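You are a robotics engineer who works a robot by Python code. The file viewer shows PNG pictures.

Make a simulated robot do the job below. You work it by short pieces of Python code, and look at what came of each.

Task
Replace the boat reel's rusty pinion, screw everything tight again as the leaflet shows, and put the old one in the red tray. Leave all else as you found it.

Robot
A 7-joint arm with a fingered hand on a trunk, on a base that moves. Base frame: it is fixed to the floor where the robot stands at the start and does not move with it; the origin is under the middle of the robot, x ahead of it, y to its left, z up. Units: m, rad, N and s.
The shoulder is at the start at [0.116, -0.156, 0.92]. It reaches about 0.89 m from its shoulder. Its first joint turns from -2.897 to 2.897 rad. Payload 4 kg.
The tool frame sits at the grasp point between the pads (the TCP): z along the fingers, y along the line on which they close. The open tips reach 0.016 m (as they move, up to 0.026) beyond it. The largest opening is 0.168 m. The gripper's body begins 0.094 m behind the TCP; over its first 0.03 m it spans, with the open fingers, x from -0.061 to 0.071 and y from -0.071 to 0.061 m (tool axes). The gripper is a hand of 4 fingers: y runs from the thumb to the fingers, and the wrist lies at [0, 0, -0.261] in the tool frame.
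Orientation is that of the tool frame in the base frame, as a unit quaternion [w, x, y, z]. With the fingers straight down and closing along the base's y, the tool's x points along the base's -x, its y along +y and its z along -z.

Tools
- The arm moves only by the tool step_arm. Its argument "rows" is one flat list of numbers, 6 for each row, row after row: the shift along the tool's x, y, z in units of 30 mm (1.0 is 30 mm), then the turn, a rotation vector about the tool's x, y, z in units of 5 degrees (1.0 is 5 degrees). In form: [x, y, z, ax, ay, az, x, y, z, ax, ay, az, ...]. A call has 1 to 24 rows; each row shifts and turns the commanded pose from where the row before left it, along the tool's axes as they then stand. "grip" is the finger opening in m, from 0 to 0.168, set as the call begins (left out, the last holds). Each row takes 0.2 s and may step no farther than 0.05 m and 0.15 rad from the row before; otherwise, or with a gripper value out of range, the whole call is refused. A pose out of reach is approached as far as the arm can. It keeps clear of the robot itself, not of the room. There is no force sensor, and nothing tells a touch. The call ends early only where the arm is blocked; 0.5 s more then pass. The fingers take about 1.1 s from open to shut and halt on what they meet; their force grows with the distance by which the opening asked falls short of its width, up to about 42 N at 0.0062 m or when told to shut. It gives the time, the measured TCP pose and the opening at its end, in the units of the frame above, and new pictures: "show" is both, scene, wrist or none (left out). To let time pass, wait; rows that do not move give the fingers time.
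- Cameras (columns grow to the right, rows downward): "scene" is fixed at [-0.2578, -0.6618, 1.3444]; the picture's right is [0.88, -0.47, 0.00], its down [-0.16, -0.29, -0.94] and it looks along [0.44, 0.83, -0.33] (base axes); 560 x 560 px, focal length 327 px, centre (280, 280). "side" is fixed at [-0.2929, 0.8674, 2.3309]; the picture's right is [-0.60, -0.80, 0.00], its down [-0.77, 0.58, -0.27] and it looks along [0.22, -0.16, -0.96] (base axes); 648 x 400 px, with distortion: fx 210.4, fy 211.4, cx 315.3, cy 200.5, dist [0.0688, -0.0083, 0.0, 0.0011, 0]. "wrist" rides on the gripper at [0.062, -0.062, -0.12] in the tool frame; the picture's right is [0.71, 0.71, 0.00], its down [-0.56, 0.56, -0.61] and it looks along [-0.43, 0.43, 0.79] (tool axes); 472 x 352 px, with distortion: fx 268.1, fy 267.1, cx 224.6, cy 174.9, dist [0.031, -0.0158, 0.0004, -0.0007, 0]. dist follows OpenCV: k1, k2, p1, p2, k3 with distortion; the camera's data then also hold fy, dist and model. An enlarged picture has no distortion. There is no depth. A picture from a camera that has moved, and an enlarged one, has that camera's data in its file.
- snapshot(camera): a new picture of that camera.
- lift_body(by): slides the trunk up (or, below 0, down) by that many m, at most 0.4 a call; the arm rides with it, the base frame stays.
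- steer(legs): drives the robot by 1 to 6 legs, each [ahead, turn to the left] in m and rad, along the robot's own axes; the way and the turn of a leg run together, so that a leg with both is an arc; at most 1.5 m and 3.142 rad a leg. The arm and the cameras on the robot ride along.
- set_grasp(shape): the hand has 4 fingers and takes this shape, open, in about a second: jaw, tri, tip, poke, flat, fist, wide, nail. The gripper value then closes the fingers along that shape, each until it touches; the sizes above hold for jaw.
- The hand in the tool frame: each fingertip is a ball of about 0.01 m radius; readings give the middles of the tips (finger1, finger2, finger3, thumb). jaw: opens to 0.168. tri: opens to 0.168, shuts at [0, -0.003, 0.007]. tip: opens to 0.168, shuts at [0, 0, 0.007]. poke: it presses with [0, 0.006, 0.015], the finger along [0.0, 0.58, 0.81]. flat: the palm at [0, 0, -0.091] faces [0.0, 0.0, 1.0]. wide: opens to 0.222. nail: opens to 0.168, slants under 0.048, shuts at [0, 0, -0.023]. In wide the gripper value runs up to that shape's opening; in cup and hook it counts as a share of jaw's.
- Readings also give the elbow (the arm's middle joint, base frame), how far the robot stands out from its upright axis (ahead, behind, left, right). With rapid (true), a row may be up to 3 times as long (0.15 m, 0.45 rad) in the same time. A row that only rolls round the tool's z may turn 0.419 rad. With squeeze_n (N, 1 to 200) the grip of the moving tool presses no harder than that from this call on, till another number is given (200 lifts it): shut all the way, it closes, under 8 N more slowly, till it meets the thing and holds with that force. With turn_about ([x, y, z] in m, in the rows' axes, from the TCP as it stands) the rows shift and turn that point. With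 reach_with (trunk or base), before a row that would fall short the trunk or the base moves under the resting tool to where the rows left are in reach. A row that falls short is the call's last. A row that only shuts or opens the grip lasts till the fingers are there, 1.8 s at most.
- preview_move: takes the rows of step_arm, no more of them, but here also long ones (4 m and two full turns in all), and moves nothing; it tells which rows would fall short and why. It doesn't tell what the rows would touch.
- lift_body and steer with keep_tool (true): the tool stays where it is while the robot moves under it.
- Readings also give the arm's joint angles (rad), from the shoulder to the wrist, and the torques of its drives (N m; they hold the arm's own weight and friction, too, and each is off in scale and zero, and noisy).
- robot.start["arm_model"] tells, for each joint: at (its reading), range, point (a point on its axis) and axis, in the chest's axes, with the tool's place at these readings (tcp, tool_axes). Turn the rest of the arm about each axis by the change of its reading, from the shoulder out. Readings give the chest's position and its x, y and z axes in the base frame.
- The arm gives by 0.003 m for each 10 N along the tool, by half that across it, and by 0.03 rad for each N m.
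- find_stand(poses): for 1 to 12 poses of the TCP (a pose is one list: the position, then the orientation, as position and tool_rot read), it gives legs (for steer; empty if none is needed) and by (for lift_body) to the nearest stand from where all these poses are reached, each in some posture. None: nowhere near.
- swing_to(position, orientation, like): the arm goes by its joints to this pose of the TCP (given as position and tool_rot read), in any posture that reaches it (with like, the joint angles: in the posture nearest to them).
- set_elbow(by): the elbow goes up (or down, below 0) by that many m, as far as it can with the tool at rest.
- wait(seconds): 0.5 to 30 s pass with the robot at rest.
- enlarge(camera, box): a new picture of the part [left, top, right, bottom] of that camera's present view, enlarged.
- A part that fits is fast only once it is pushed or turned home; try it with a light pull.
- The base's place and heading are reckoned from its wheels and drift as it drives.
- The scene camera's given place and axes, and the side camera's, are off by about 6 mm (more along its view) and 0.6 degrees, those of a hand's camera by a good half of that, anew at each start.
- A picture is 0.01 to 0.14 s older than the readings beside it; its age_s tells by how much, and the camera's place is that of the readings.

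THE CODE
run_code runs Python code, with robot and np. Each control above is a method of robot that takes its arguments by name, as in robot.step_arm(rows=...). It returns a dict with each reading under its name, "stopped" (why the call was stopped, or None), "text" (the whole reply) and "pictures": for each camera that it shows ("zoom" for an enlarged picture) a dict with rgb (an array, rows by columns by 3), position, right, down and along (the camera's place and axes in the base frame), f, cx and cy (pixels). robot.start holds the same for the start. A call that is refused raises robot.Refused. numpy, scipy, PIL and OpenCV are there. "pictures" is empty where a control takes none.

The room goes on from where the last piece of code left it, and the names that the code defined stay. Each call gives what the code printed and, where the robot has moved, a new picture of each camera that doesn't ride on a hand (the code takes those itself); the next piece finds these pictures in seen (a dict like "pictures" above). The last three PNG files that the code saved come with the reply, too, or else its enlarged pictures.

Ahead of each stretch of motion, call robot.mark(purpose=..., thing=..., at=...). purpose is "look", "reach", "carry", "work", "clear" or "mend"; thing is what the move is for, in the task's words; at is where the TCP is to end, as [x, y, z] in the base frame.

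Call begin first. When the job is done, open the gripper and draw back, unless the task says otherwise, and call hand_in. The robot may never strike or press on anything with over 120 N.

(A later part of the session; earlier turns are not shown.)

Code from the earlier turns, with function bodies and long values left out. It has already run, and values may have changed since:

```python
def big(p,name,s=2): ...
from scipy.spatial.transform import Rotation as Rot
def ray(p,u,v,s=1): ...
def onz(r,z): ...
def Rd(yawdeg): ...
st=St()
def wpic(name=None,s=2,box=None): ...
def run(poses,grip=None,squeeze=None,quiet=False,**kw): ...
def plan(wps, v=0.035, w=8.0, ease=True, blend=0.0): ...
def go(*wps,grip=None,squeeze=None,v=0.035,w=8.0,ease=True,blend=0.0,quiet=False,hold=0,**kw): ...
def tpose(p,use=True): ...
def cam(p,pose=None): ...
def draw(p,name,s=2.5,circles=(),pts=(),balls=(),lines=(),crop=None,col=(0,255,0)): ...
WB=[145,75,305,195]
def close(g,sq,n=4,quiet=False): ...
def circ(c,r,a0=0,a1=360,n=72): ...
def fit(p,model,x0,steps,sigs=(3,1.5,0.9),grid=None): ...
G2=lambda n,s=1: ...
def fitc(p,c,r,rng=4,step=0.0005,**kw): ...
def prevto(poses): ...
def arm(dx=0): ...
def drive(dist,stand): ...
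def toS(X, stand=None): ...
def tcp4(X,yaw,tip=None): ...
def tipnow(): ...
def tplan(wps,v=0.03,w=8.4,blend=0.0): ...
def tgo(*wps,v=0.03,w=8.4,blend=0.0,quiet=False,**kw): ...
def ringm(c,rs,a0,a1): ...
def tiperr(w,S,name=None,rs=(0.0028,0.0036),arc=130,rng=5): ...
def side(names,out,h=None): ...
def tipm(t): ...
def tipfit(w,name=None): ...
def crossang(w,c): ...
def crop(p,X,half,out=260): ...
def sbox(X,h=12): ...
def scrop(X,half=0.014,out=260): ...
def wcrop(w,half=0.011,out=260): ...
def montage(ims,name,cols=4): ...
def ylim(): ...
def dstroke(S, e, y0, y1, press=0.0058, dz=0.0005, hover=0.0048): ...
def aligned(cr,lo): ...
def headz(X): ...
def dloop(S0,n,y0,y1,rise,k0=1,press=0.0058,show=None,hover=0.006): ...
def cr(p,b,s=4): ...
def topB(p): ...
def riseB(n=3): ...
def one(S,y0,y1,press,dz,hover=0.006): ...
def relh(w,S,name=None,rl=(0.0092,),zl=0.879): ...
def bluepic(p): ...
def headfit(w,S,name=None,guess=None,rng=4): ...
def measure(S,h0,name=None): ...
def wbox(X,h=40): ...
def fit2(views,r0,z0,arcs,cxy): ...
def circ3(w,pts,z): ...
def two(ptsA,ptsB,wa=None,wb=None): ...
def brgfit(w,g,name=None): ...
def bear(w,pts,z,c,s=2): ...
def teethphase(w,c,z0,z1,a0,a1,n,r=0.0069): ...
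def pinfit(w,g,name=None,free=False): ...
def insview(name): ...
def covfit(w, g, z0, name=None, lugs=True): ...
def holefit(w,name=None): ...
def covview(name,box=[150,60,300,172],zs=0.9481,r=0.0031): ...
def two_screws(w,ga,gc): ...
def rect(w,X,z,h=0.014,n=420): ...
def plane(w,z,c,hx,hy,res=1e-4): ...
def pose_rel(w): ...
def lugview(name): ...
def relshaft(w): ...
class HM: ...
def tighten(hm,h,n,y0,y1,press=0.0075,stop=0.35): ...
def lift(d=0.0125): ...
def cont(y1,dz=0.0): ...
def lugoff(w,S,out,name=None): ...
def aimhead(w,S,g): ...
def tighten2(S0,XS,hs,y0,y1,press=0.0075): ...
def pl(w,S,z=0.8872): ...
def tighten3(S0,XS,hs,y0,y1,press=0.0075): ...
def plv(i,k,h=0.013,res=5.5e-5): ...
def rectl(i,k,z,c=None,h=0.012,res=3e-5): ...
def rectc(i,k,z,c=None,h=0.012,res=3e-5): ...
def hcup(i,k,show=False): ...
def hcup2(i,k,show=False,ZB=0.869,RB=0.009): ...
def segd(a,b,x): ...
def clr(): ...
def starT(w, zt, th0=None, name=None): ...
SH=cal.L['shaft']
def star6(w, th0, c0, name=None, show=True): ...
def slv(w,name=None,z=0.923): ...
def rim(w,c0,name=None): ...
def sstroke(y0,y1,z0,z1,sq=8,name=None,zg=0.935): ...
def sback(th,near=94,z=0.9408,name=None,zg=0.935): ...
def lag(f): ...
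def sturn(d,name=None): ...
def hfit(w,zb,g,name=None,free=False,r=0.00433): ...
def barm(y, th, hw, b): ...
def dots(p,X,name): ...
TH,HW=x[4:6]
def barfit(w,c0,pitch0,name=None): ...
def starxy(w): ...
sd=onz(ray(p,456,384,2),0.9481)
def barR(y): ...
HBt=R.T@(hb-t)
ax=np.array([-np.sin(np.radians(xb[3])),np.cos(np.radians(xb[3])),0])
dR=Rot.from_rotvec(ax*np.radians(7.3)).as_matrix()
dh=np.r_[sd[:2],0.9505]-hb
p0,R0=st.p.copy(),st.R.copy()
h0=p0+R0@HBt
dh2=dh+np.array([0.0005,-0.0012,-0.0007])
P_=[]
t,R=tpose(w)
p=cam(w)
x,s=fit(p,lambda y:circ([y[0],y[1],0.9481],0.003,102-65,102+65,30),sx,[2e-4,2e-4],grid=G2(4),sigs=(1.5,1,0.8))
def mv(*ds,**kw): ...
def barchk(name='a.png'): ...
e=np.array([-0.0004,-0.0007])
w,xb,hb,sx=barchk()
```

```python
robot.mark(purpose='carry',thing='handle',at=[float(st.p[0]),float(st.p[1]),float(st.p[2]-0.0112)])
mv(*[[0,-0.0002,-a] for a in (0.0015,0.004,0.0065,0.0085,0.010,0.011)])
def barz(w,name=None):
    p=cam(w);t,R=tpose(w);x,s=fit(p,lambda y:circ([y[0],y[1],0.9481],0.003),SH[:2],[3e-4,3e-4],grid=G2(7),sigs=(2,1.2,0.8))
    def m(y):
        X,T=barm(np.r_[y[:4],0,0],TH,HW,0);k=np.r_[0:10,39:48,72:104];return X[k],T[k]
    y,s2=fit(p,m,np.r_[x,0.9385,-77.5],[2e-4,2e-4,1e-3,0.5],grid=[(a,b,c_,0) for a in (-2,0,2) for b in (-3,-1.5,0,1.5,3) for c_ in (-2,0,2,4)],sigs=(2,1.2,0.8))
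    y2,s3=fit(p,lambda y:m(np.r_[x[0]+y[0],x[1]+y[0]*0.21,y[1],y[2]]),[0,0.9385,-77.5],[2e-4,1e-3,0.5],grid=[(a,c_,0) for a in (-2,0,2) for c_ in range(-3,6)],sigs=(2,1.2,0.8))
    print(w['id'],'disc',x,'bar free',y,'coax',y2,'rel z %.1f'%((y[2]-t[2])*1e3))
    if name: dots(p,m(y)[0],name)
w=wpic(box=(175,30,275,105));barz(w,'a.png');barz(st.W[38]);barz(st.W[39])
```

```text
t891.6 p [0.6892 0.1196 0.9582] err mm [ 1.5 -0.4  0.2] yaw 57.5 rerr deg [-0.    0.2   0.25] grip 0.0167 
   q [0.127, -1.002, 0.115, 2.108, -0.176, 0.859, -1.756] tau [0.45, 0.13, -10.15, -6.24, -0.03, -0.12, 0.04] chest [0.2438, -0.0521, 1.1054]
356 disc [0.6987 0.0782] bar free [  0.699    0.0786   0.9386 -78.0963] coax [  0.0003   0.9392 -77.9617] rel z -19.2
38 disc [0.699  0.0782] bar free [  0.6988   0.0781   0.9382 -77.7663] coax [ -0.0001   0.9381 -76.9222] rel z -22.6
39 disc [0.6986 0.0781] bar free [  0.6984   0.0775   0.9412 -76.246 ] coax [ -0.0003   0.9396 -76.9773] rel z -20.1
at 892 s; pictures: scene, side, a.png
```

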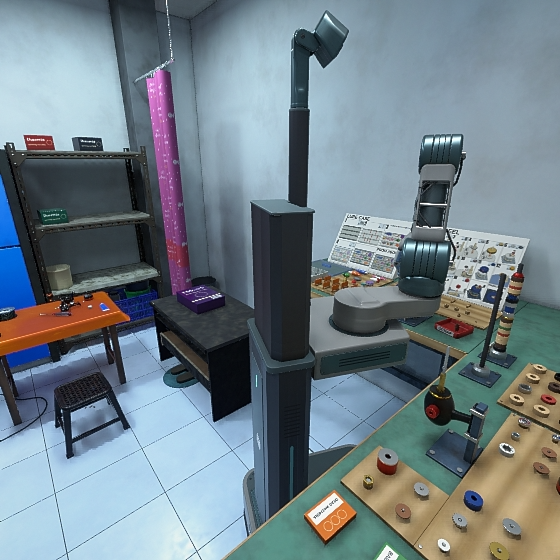

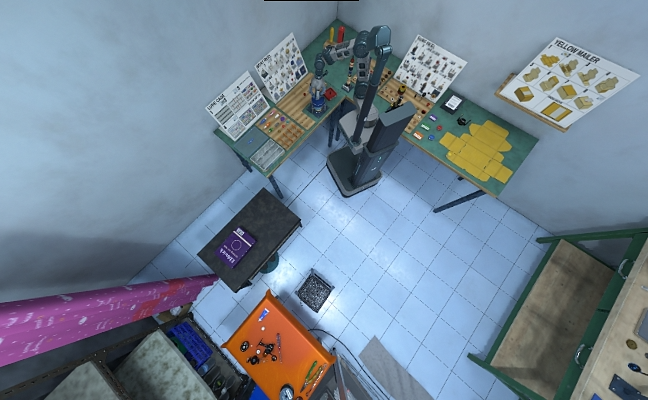

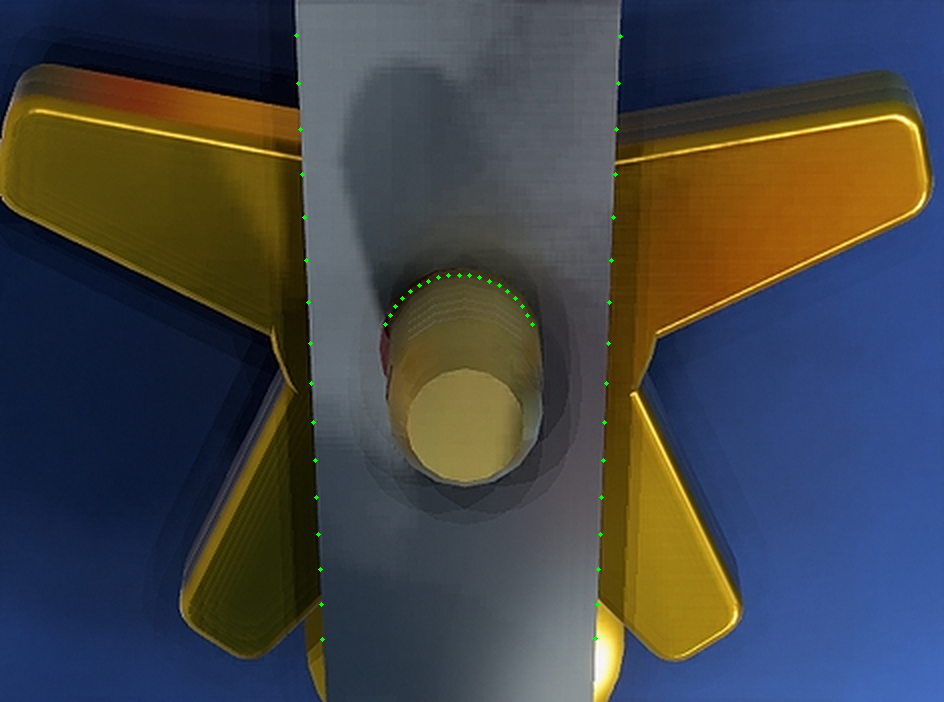

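```python
mv([-0.0002,0,-0.0006],[-0.0002,0,-0.0012],quiet=True)
robot.mark(purpose='clear',thing='handle',at=[float(st.p[0]),float(st.p[1]-0.004),0.992])
mv([0,0,2e-5],[0,0,-2e-5],[0,0,0],grip=0.036)
w=wpic(box=(175,30,275,105));barz(w,'a.png');w=wpic('b.png',2)
```

```text
t893.9 p [0.6874 0.121  0.9558] err mm [-0.1  1.  -1. ] yaw 57.5 rerr deg [-0.    0.2   0.25] grip 0.036 
   q [0.127, -1.004, 0.117, 2.112, -0.176, 0.85, -1.754] tau [0.55, -0.05, -10.08, -6.35, -0.18, -0.1, 0.04] chest [0.2438, -0.0522, 1.1054]
357 disc [0.6983 0.078 ] bar free [  0.6986   0.0782   0.9383 -77.0895] coax [  0.0003   0.9385 -77.0141] rel z -17.5
at 894 s; pictures: scene, side, a.png, b.png
```

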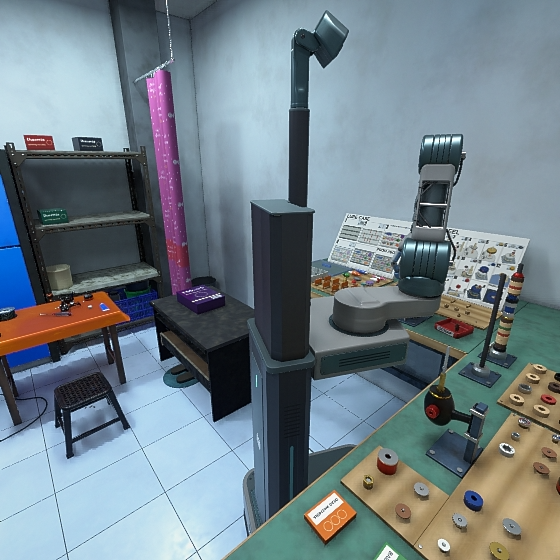

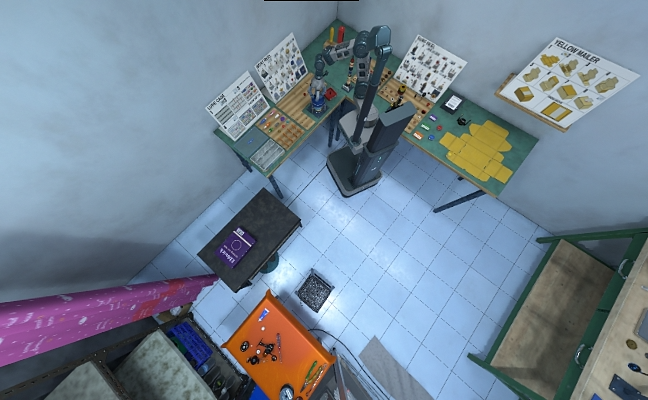

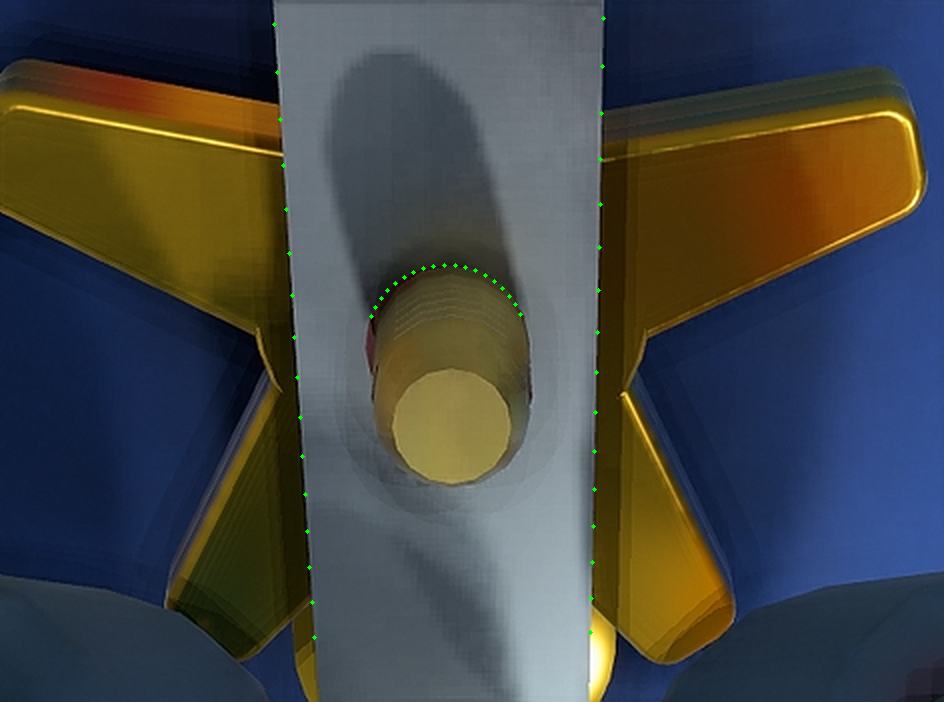

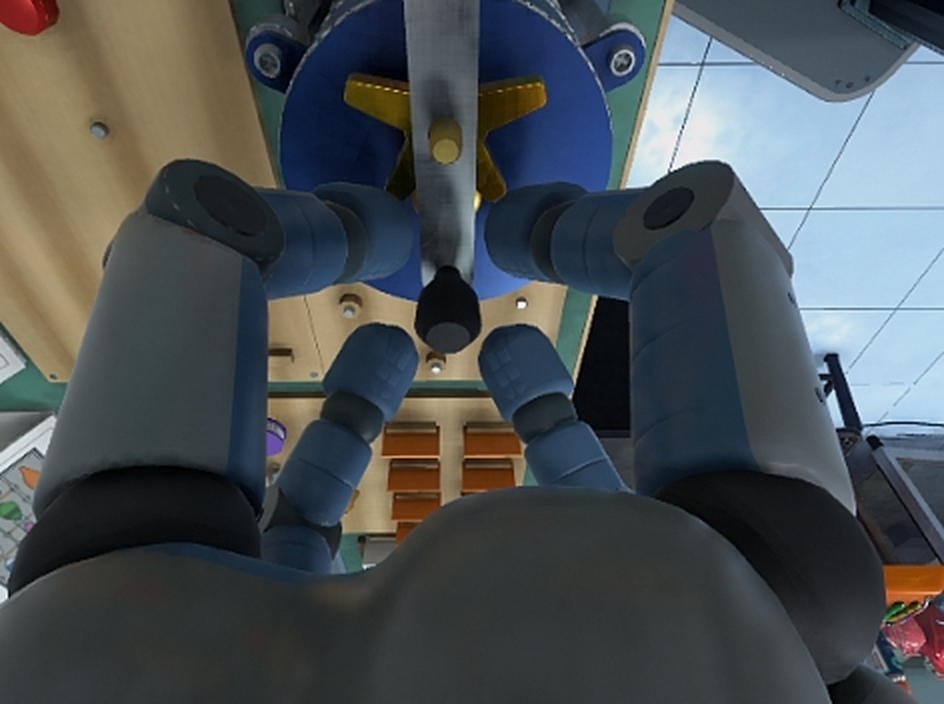

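```python
NS=toS(np.array([0.8661,0.1147,0.82]));print(NS)
p0,R0=st.p.copy(),st.R.copy();rv=Rot.from_matrix(Rd(57)@R0.T).as_rotvec()
P_=[(p0+[0,0,dz],Rot.from_rotvec(rv*a).as_matrix()@R0) for dz,a in ((0.004,0.05),(0.013,0.25),(0.025,0.55),(0.036,0.85))]
P_.append((p0+[0.006,0,0.044],Rd(57)))
robot.mark(purpose='reach',thing='red nut',at=[float(NS[0]),float(NS[1]),0.8262])
keep=(st.p.copy(),st.R.copy());st.p=P_[-1][0].copy();st.yaw=57.
Q=plan([(0.76,0.118,0.995,57),(0.845,0.116,0.93,57),(NS[0],NS[1],0.875,57),(NS[0],NS[1],0.848,57)],0.03,8.0,True,0.012);st.p,st.R=keep
run(P_+[(a[:3].copy(),Rd(a[3])) for a in Q]);st.yaw=57.
w=wpic(box=WB);big(w,'a.png',2);montage([st.W[i]['rgb'] for i in (31,32,35,36)],'b.png',2)
```

```text
[0.8643 0.1159 0.82  ]
t897.3 p [0.8637 0.116  0.8467] err mm [-0.6  0.1 -1.3] yaw 57.2 rerr deg [-0.41  0.04  0.23] grip 0.0359 
   q [0.021, -0.719, 0.794, 1.47, 0.007, 0.883, -2.073] tau [1.17, -0.14, -17.21, -5.93, 0.14, -0.08, 0.04] chest [0.2439, -0.0521, 1.1055]
at 897 s; pictures: scene, side, a.png, b.png
```

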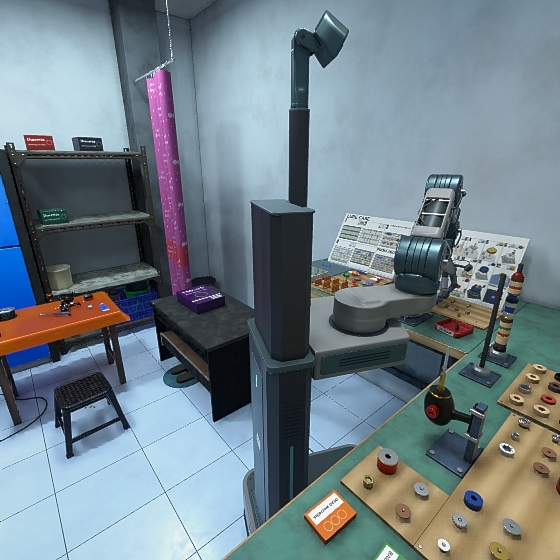

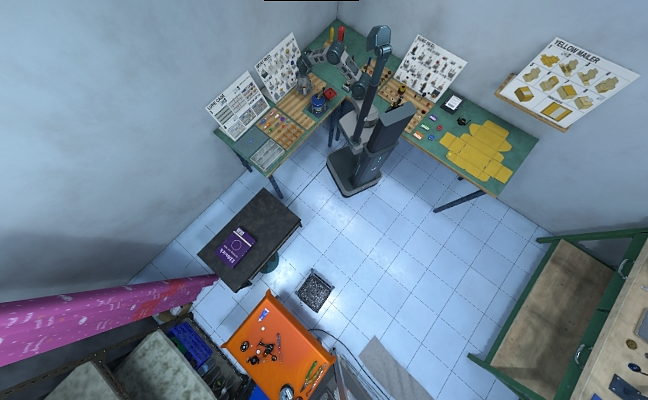

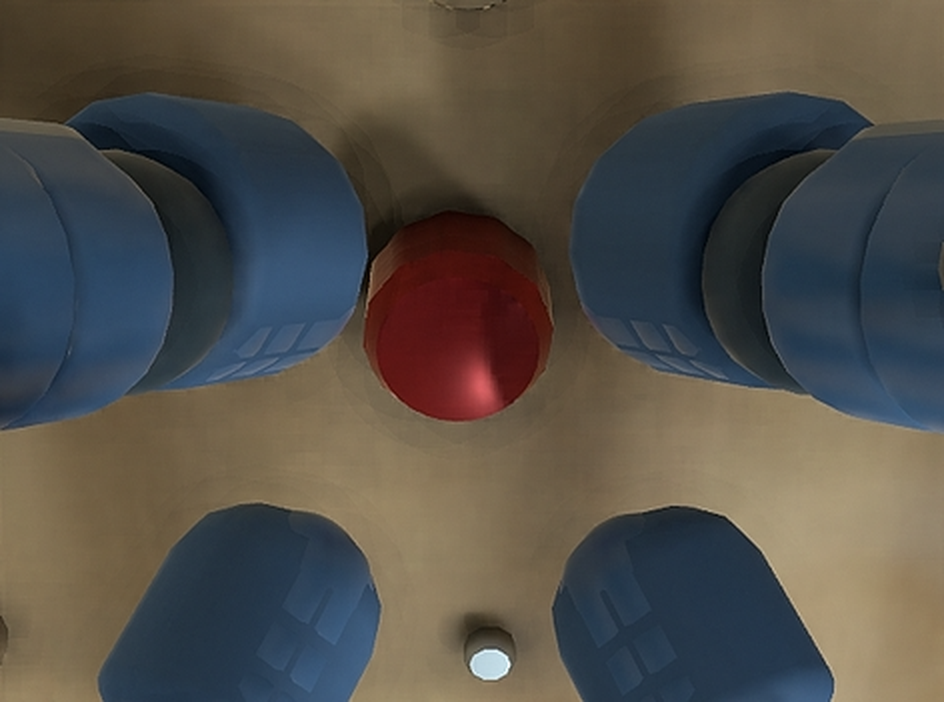

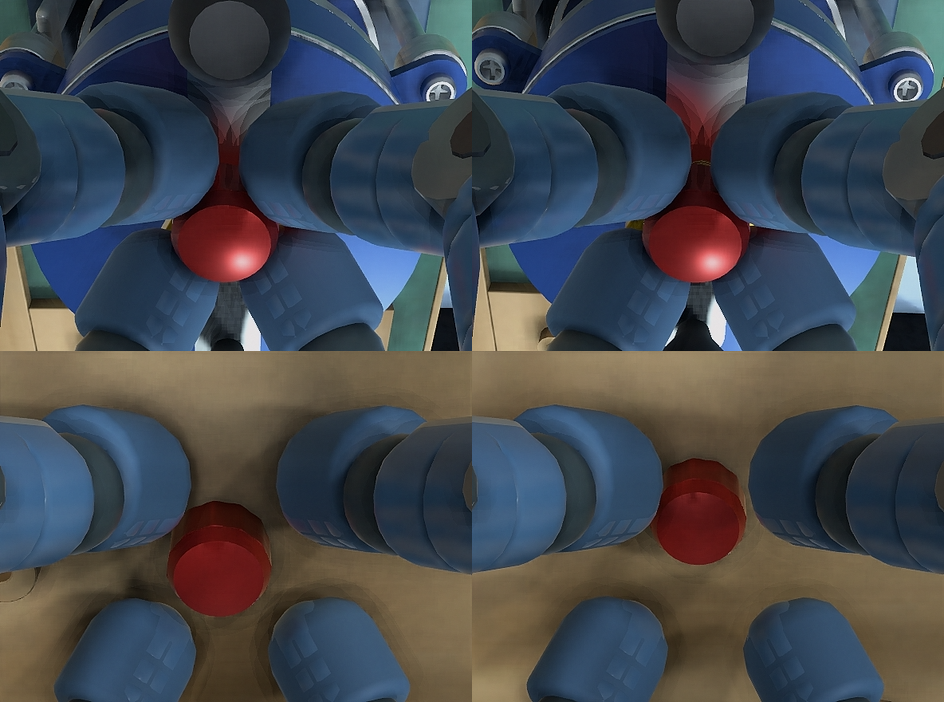

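```python
p=cam(w);t,R=tpose(w);b=np.degrees(np.arctan2(*(p['position']-t)[[1,0]]))
def nutm(y,parts=(0,1,2)):
    # y: x,y,zbottom, top ring height, top ring radius, shoulder height
    o=[circ([y[0],y[1],y[2]],0.00985,b-70,b+70,30),circ([y[0],y[1],y[2]+y[3]],y[4],0,360,48),circ([y[0],y[1],y[2]+y[5]],0.00985,b-95,b+95,30)]
    return np.concatenate([o[i][0] for i in parts]),np.concatenate([o[i][1] for i in parts])
g=onz(ray(p,459,302,2),0.809)
x,s=fit(p,lambda y:nutm([y[0],y[1],0.809,y[2],y[3],y[4]]),[g[0],g[1],0.0115,0.0084,0.009],[3e-4,3e-4,5e-4,2e-4,5e-4],grid=[(a,b_,c_,0,d_) for a in (-2,0,2) for b_ in (-2,0,2) for c_ in (-2,0,2) for d_ in (-2,0,2)],sigs=(2,1.2,0.8))
print(x,s,'rel',np.round((x[:2]-t[:2])*1e3,1));NG=x[2:].copy();dots(p,nutm([x[0],x[1],0.809,*NG])[0],'a.png')
```

```text
[0.8661 0.1141 0.0148 0.0089 0.0099] 0.9580135018580925 rel [ 1.  -0.4]
at 897 s; pictures: a.png
```

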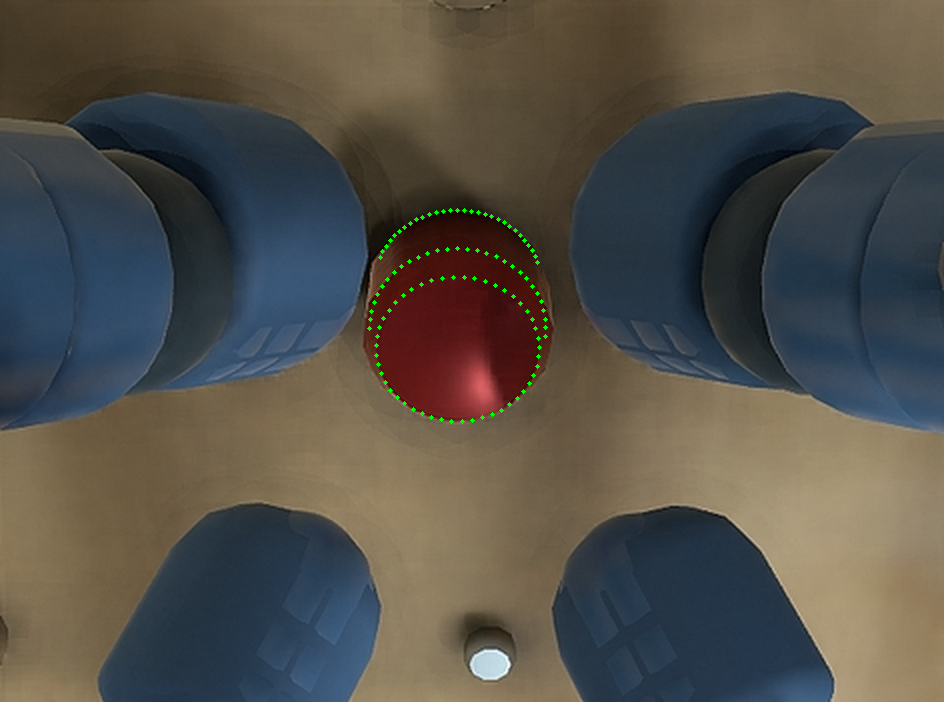

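```python
c=st.p.copy()+[0.0008,-0.0002,0]
go((c[0],c[1],0.8264,57),grip=0.032,v=0.008)
w0=wpic(box=WB)
close(0.008,10,n=3,quiet=True);print(st.r['grip_width'],st.r['fingertips']);w1=wpic(box=WB)
AS=toS(SH);robot.mark(purpose='carry',thing='red nut',at=[float(AS[0]),float(AS[1]),0.958])
go((c[0],c[1],0.846,57),v=0.01,quiet=True);w2=wpic(box=WB);print(st.r['grip_width'],st.r['fingertips'])
montage([w0['rgb'],w1['rgb'],w2['rgb'],st.W[31]['rgb']],'a.png',2)
```

```text
t898.6 p [0.866  0.1171 0.8262] err mm [ 0.9  1.4 -0.2] yaw 57.2 rerr deg [-0.26 -0.01  0.23] grip 0.0306 
   q [0.014, -0.712, 0.845, 1.459, 0.009, 0.84, -2.075] tau [0.64, 0.63, -14.68, -4.68, 0.21, 0.34, 0.02] chest [0.2437, -0.0521, 1.1054]
0.0199 [[0.0173, -0.0003, 0.0065], [-0.0003, 0.0184, 0.0056], [-0.0162, -0.0003, 0.0056], [-0.0007, -0.0156, 0.0059]]
0.0197 [[0.017, -0.0003, 0.0058], [-0.0003, 0.0184, 0.0056], [-0.0162, -0.0003, 0.0056], [-0.0007, -0.0156, 0.0059]]
at 901 s; pictures: scene, side, a.png
```

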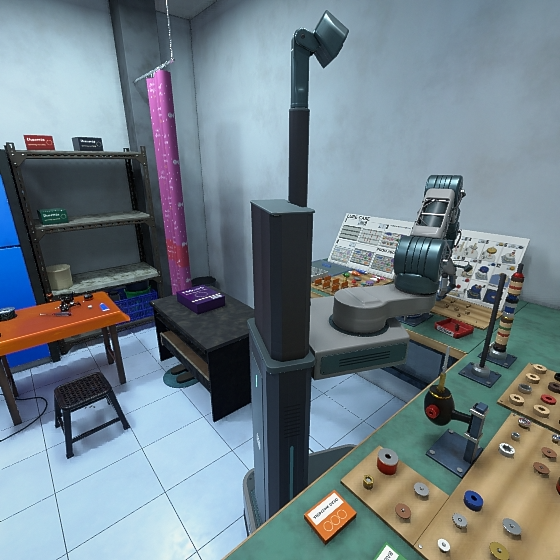

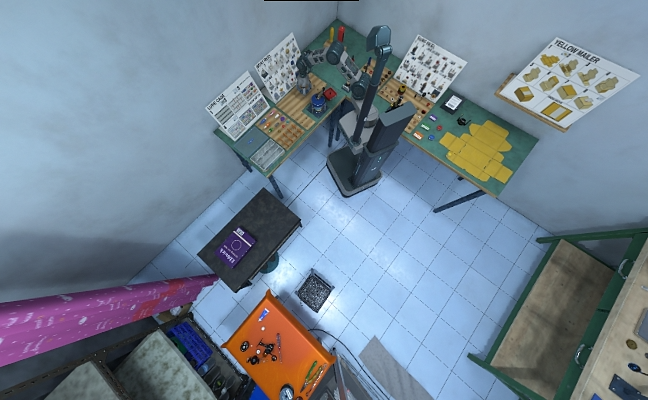

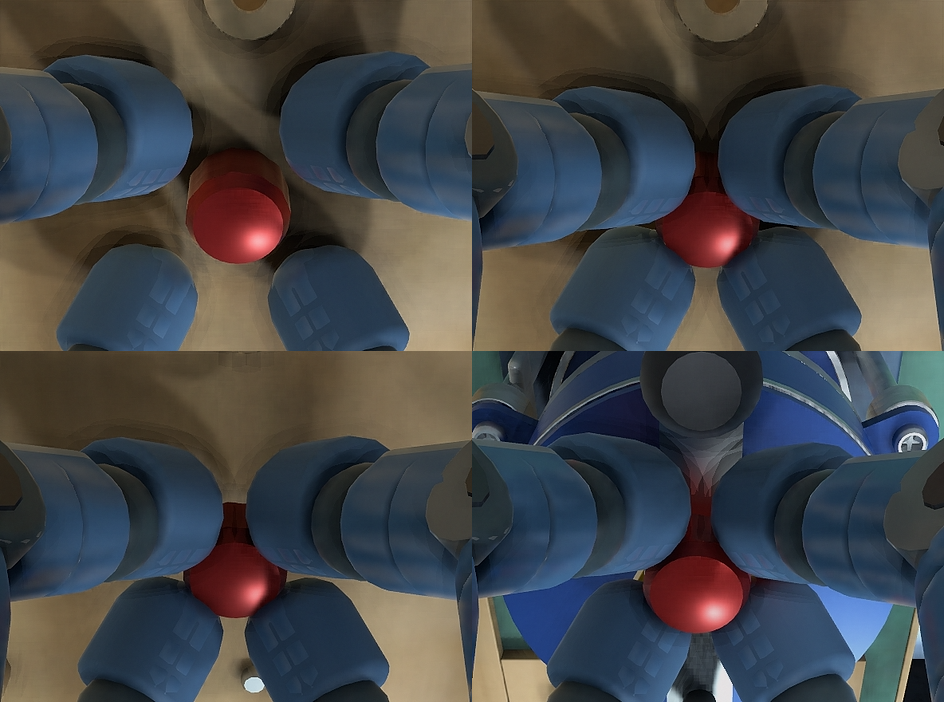

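```python
NB=[190,118,260,170]
wz=wpic(box=NB);big(wz,'b.png',2)
def nutfit(w,zt,name=None,free=False,rr=0.0090):
    p=cam(w);t,R=tpose(w);b=np.degrees(np.arctan2(*(p['position']-t)[[1,0]]))
    if free: x,s=fit(p,lambda y:circ(y,rr),np.r_[t[:2],t[2]+zt],[3e-4,3e-4,1e-3],grid=[(a,b_,0) for a in range(-12,13) for b_ in range(-12,13)],sigs=(2,1.2,0.8))
    else:
        x,s=fit(p,lambda y:circ(np.r_[y,t[2]+zt],rr),t[:2],[3e-4,3e-4],grid=G2(12),sigs=(2,1.2,0.8));x=np.r_[x,t[2]+zt]
    u=np.array([np.cos(np.radians(b)),np.sin(np.radians(b))]);v=np.array([-u[1],u[0]]);d=x-t
    print(w['id'],'top (toward cam,left,z)',np.round([d[:2]@u*1e3,d[:2]@v*1e3,d[2]*1e3],1),'s %.2f'%s,'t',t)
    if name: draw(p,name,2,circles=[(x,rr),(x-[0,0,0.0148],0.0102)])
    return d
nutfit(w0,-0.0024,'a.png');nutfit(w0,-0.0024,free=True);nutfit(w2,-0.002);nutfit(w2,-0.002,free=True);dn=nutfit(wz,-0.002,'c.png');nutfit(wz,-0.002,free=True);nutfit(st.W[31],0.002);nutfit(st.W[31],0.002,free=True)
```

```text
360 top (toward cam,left,z) [ 0.6 -0.9 -2.4] s 1.24 t [0.867  0.1152 0.8265]
360 top (toward cam,left,z) [ 0.1 -0.9 -3.2] s 1.26 t [0.867  0.1152 0.8265]
362 top (toward cam,left,z) [ 0.  -0.4 -2. ] s 0.89 t [0.8678 0.1153 0.8441]
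362 top (toward cam,left,z) [-1.2 -0.4 -3.9] s 0.94 t [0.8678 0.1153 0.8441]
363 top (toward cam,left,z) [ 0.  -0.4 -2. ] s 0.76 t [0.8678 0.1153 0.8441]
363 top (toward cam,left,z) [-0.8 -0.4 -3.2] s 0.83 t [0.8678 0.1153 0.8441]
31 top (toward cam,left,z) [-0.6  1.7  2. ] s 1.33 t [0.6975 0.077  0.9542]
31 top (toward cam,left,z) [0.3 1.8 3.4] s 1.38 t [0.6975 0.077  0.9542]
at 901 s; pictures: b.png, a.png, c.png
```

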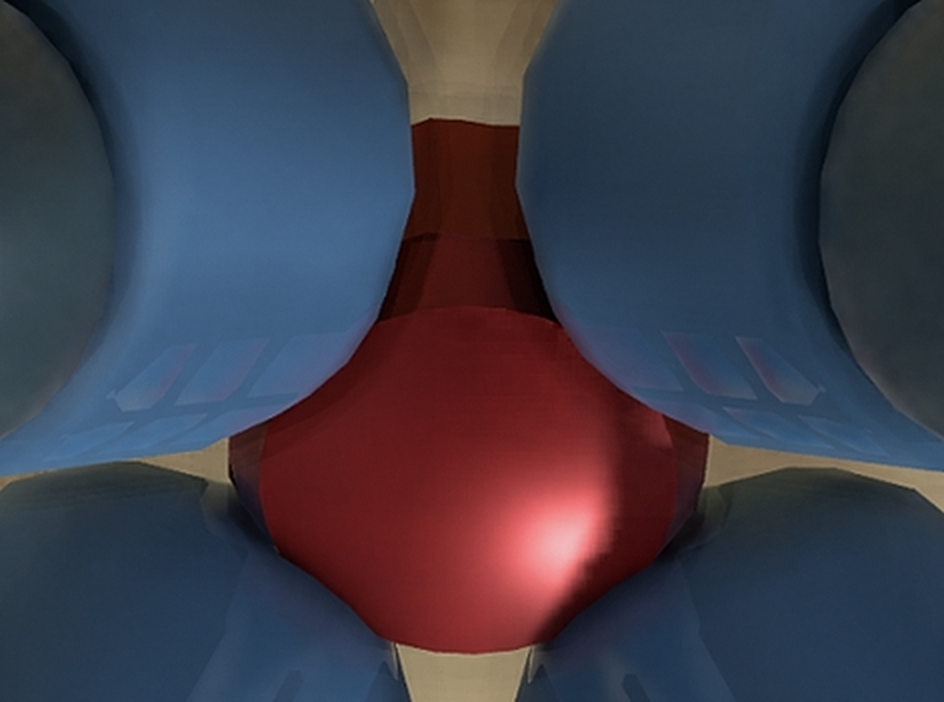

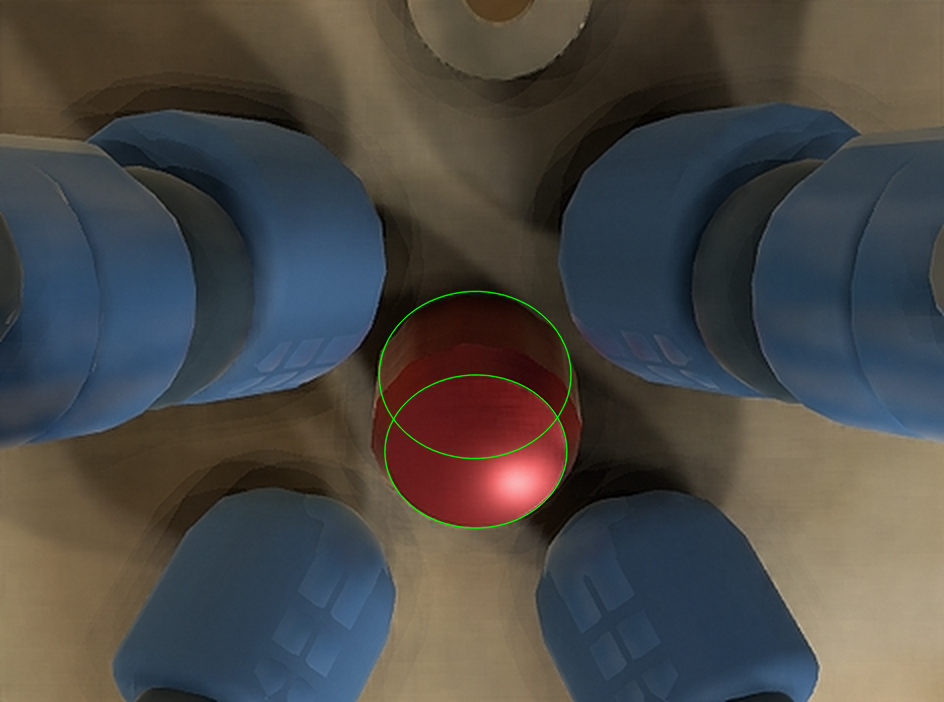

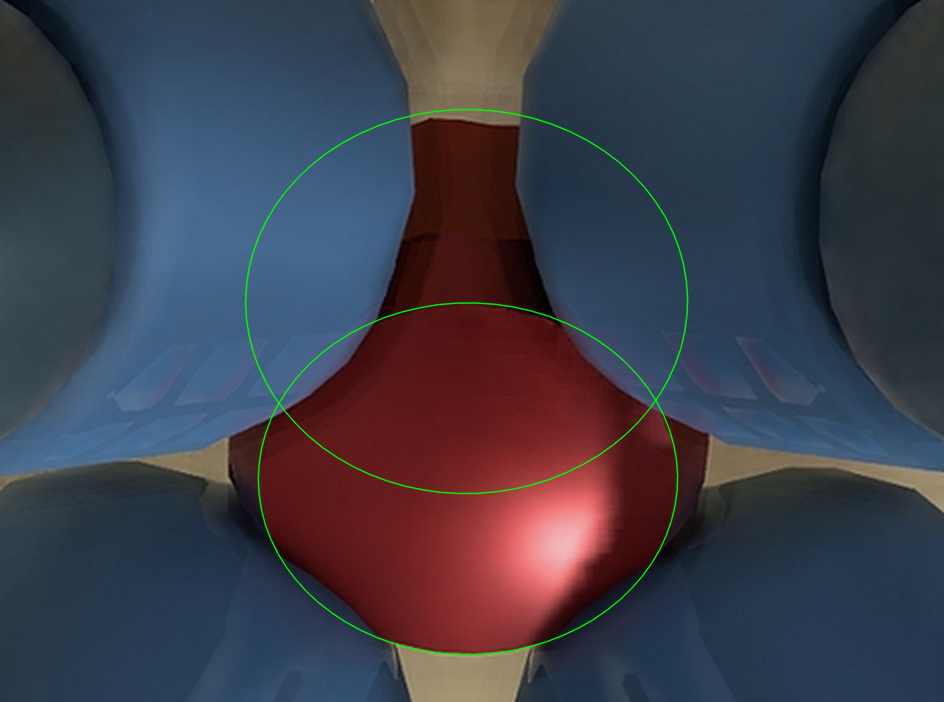

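```python
u57=np.array([np.cos(np.radians(-78)),np.sin(np.radians(-78))]);v57=np.array([-u57[1],u57[0]])
NO=Rd(57).T@np.r_[-0.0004*u57-0.0004*v57,-0.0174]
T=tcp4([SH[0]+0.0005,SH[1],0.9800],57,NO);print(T)
go((0.855,0.113,0.90,57),(0.775,0.094,1.002,57),(T[0]+0.012,T[1]+0.002,1.003,57),T,blend=0.012,v=0.03)
w=wpic(box=(150,30,300,142));p=cam(w);draw(p,'a.png',2,circles=[(SH,0.003)])
```

```text
[ 0.6975  0.0777  0.9974 57.    ]
t903.2 p [0.6962 0.0795 0.9947] err mm [-1.3  1.8 -2.7] yaw 57.2 rerr deg [-0.3  -0.16  0.23] grip 0.0197 
   q [0.145, -1.052, 0.035, 2.054, 0.01, 1.056, -1.869] tau [0.96, 0.4, -9.03, -6.81, -0.03, 0.04, -0.01] chest [0.2438, -0.0521, 1.1055]
at 903 s; pictures: scene, side, a.png
```

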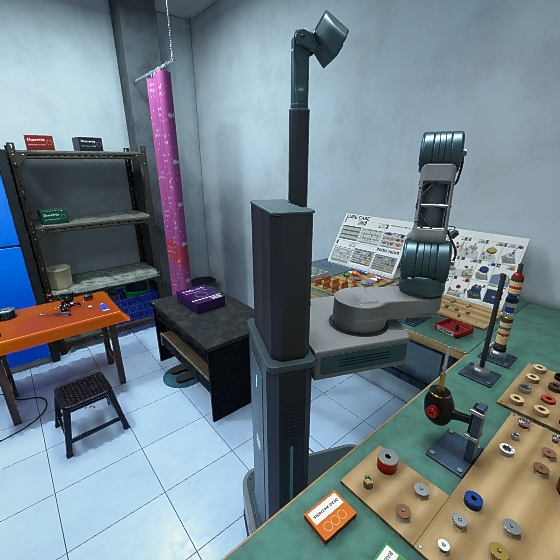

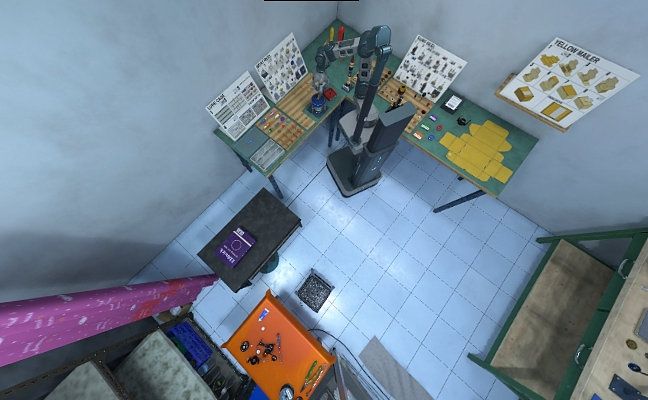

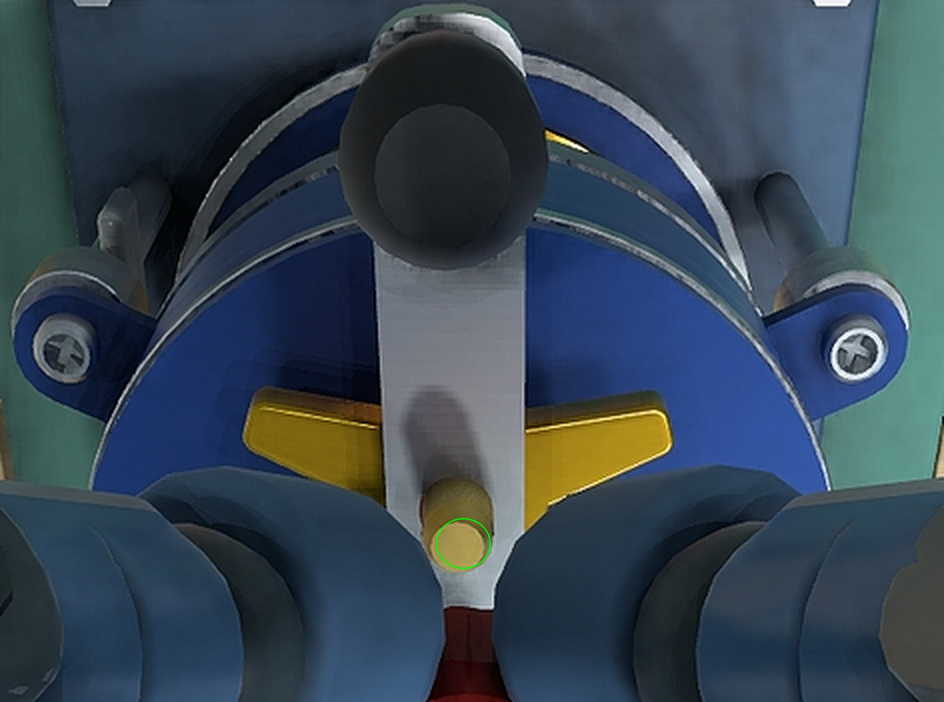

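```python
t,R=tpose(w);sh,s=fitc(p,SH,0.003)
g=onz(ray(p,443,172,2),0.966);k2,s2=fit(p,lambda y:circ([y[0],y[1],0.966],y[2]),[g[0],g[1],0.006],[2e-4,2e-4,2e-4],grid=[(a,b,c_) for a in (-1,0,1) for b in (-1,0,1) for c_ in (-2,0,2)],sigs=(1.5,1,0.8))
DK=sh[:2]-k2[:2];RK=k2[2];e=sh[:2]-(t+R@NO)[:2];print(sh,s,k2,s2,'err',np.round(e*1e3,1))
def nutchk(name='a.png'):
    w=wpic(box=(150,60,300,172));p=cam(w);t,R=tpose(w)
    k,s=fit(p,lambda y:circ([y[0],y[1],0.966],RK),k2[:2],[3e-4,3e-4],grid=G2(8),sigs=(2,1.2,0.8))
    dn=nutfit(w,-0.0026);e=k+DK-(t+R@NO)[:2];print('knob',k,'s %.2f'%s,'err',np.round(e*1e3,1),'nut bottom z %.4f'%(t+R@NO)[2])
    draw(p,name,2,circles=[(np.r_[k,0.966],RK),(np.r_[k+DK,0.948],0.004),(t+R@NO,0.0101,(255,255,0))]);return w,e
c=st.p.copy()+np.r_[e*0.75,0]
go((c[0],c[1],0.978,57),(c[0],c[1],0.9692,57),v=0.009)
w,e=nutchk()
```

```text
[0.6987 0.0786 0.948 ] 1.1999527218901282 [0.7088 0.0359 0.006 ] 0.7837334813748069 err [ 1.8 -1.6]
t904.6 p [0.7007 0.0782 0.9678] err mm [ 1.8  1.7 -1.4] yaw 57.1 rerr deg [-0.36 -0.06  0.13] grip 0.0194 
   q [0.152, -1.045, 0.091, 2.087, 0.007, 0.967, -1.88] tau [0.56, 0.16, -9.64, -6.07, 0.09, -0.07, 0.04] chest [0.2439, -0.0522, 1.1055]
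365 top (toward cam,left,z) [-0.5 -0.  -2.6] s 0.85 t [0.702  0.0781 0.9678]
knob [0.7091 0.0363] s 0.79 err [-2.5  0.6] nut bottom z 0.9504
at 905 s; pictures: scene, side, a.png
```

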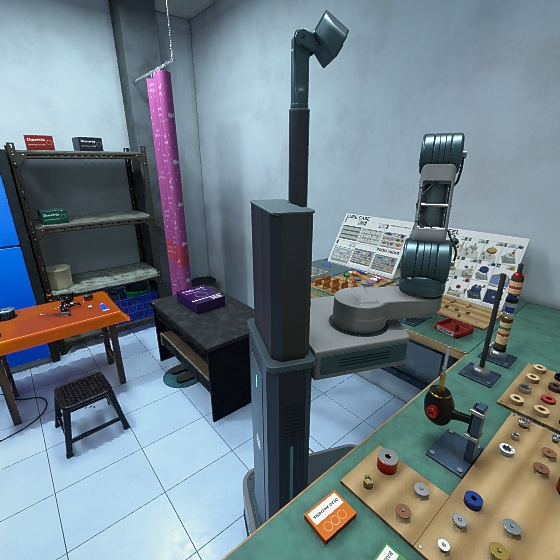

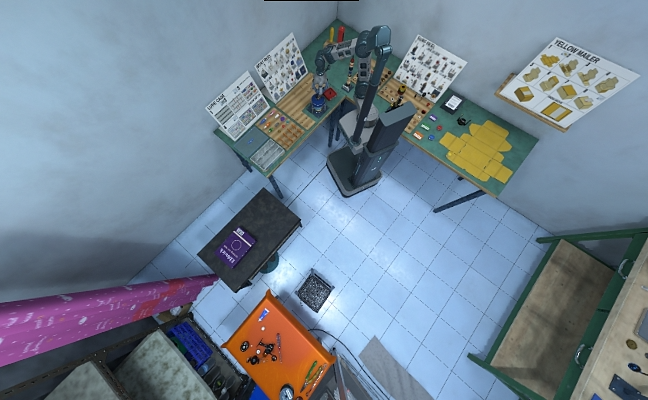

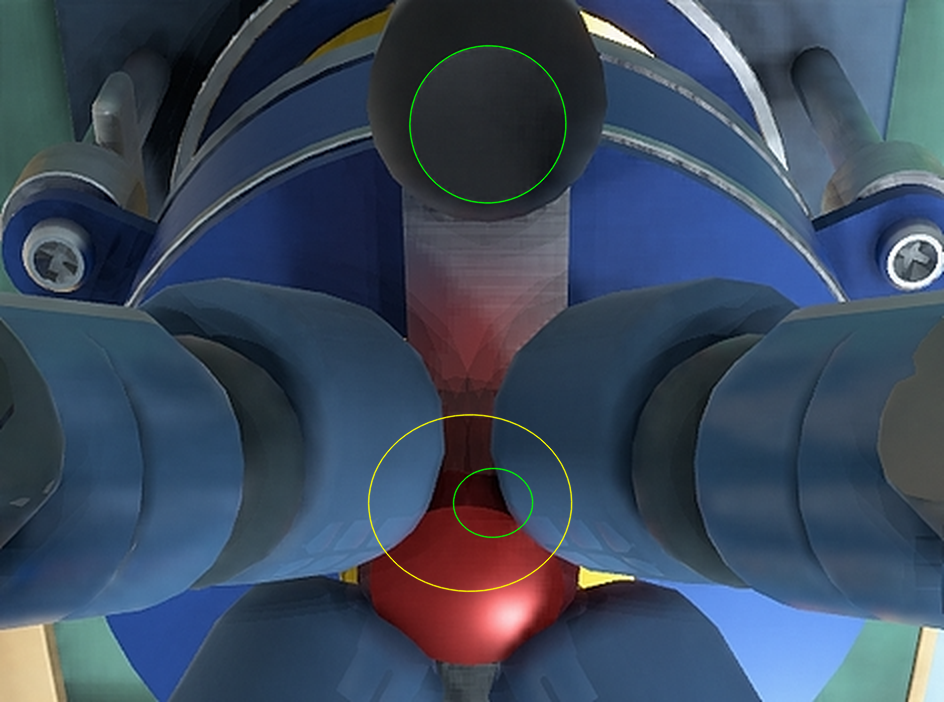

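```python
NO=Rd(57).T@np.r_[-0.0005*u57-0.0002*v57,-0.0174]
mv([-0.0012,0.0003,0],[-0.0022,0.0005,-0.0003],[-0.0022,0.0005,-0.0006]);w,e=nutchk()
```

```text
t905.6 p [0.6978 0.0775 0.9675] err mm [ 1.1  0.5 -1.1] yaw 57.1 rerr deg [-0.36 -0.06  0.13] grip 0.0194 
   q [0.154, -1.052, 0.084, 2.1, 0.007, 0.963, -1.874] tau [0.07, 0.23, -9.54, -6.38, -0.03, -0.06, 0.03] chest [0.2439, -0.0521, 1.1055]
366 top (toward cam,left,z) [-0.4 -0.  -2.6] s 0.84 t [0.6993 0.0767 0.9671]
knob [0.7096 0.0355] s 0.80 err [0.5 1. ] nut bottom z 0.9497
at 906 s; pictures: scene, side, a.png
```

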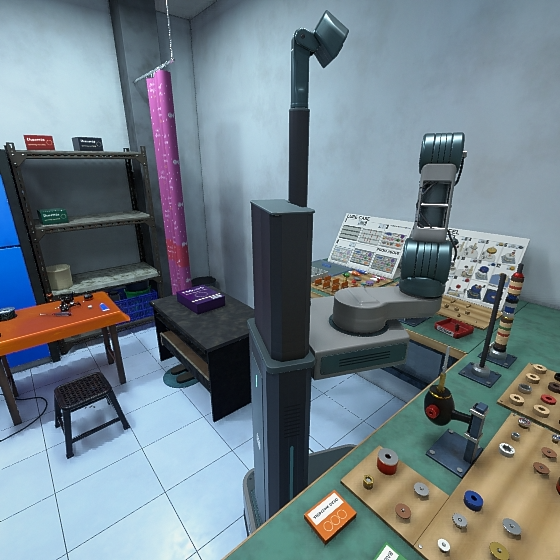

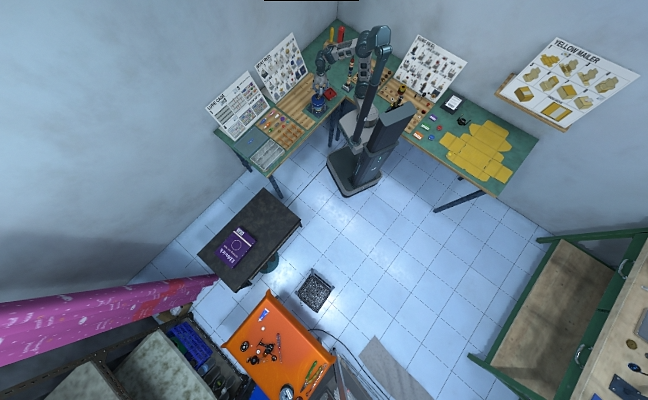

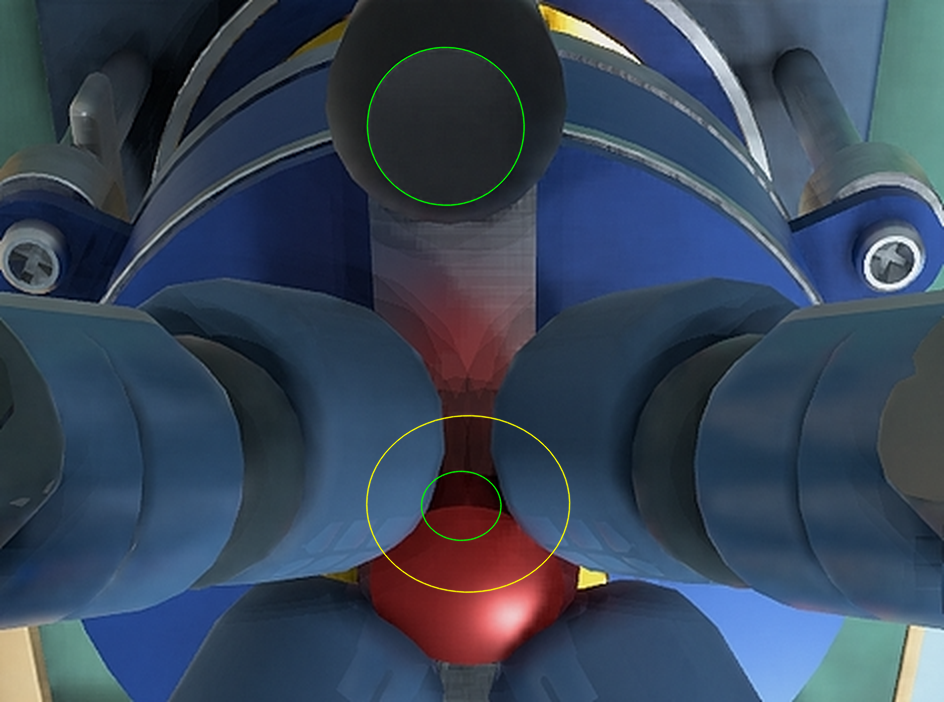

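```python
e=np.array([0.0003,0.0008])
mv(np.r_[e,-0.0002],np.r_[e,-0.0012],np.r_[e,-0.0026],np.r_[e,-0.004]);w,e=nutchk();wz2=wpic(box=NB);montage([wz['rgb'],wz2['rgb']],'b.png',2)
```

```text
t906.9 p [0.6968 0.0778 0.9645] err mm [-0.2 -0.  -0.1] yaw 57.1 rerr deg [-0.36 -0.06  0.13] grip 0.0189 
   q [0.152, -1.054, 0.087, 2.105, 0.009, 0.953, -1.873] tau [0.43, 0.2, -8.66, -5.89, -0.12, 0.01, 0.01] chest [0.2438, -0.0523, 1.1056]
367 top (toward cam,left,z) [-0.4 -0.3 -2.6] s 0.90 t [0.6977 0.0771 0.9641]
knob [0.7085 0.0353] s 0.84 err [1.  0.5] nut bottom z 0.9467
at 907 s; pictures: scene, side, a.png, b.png
```

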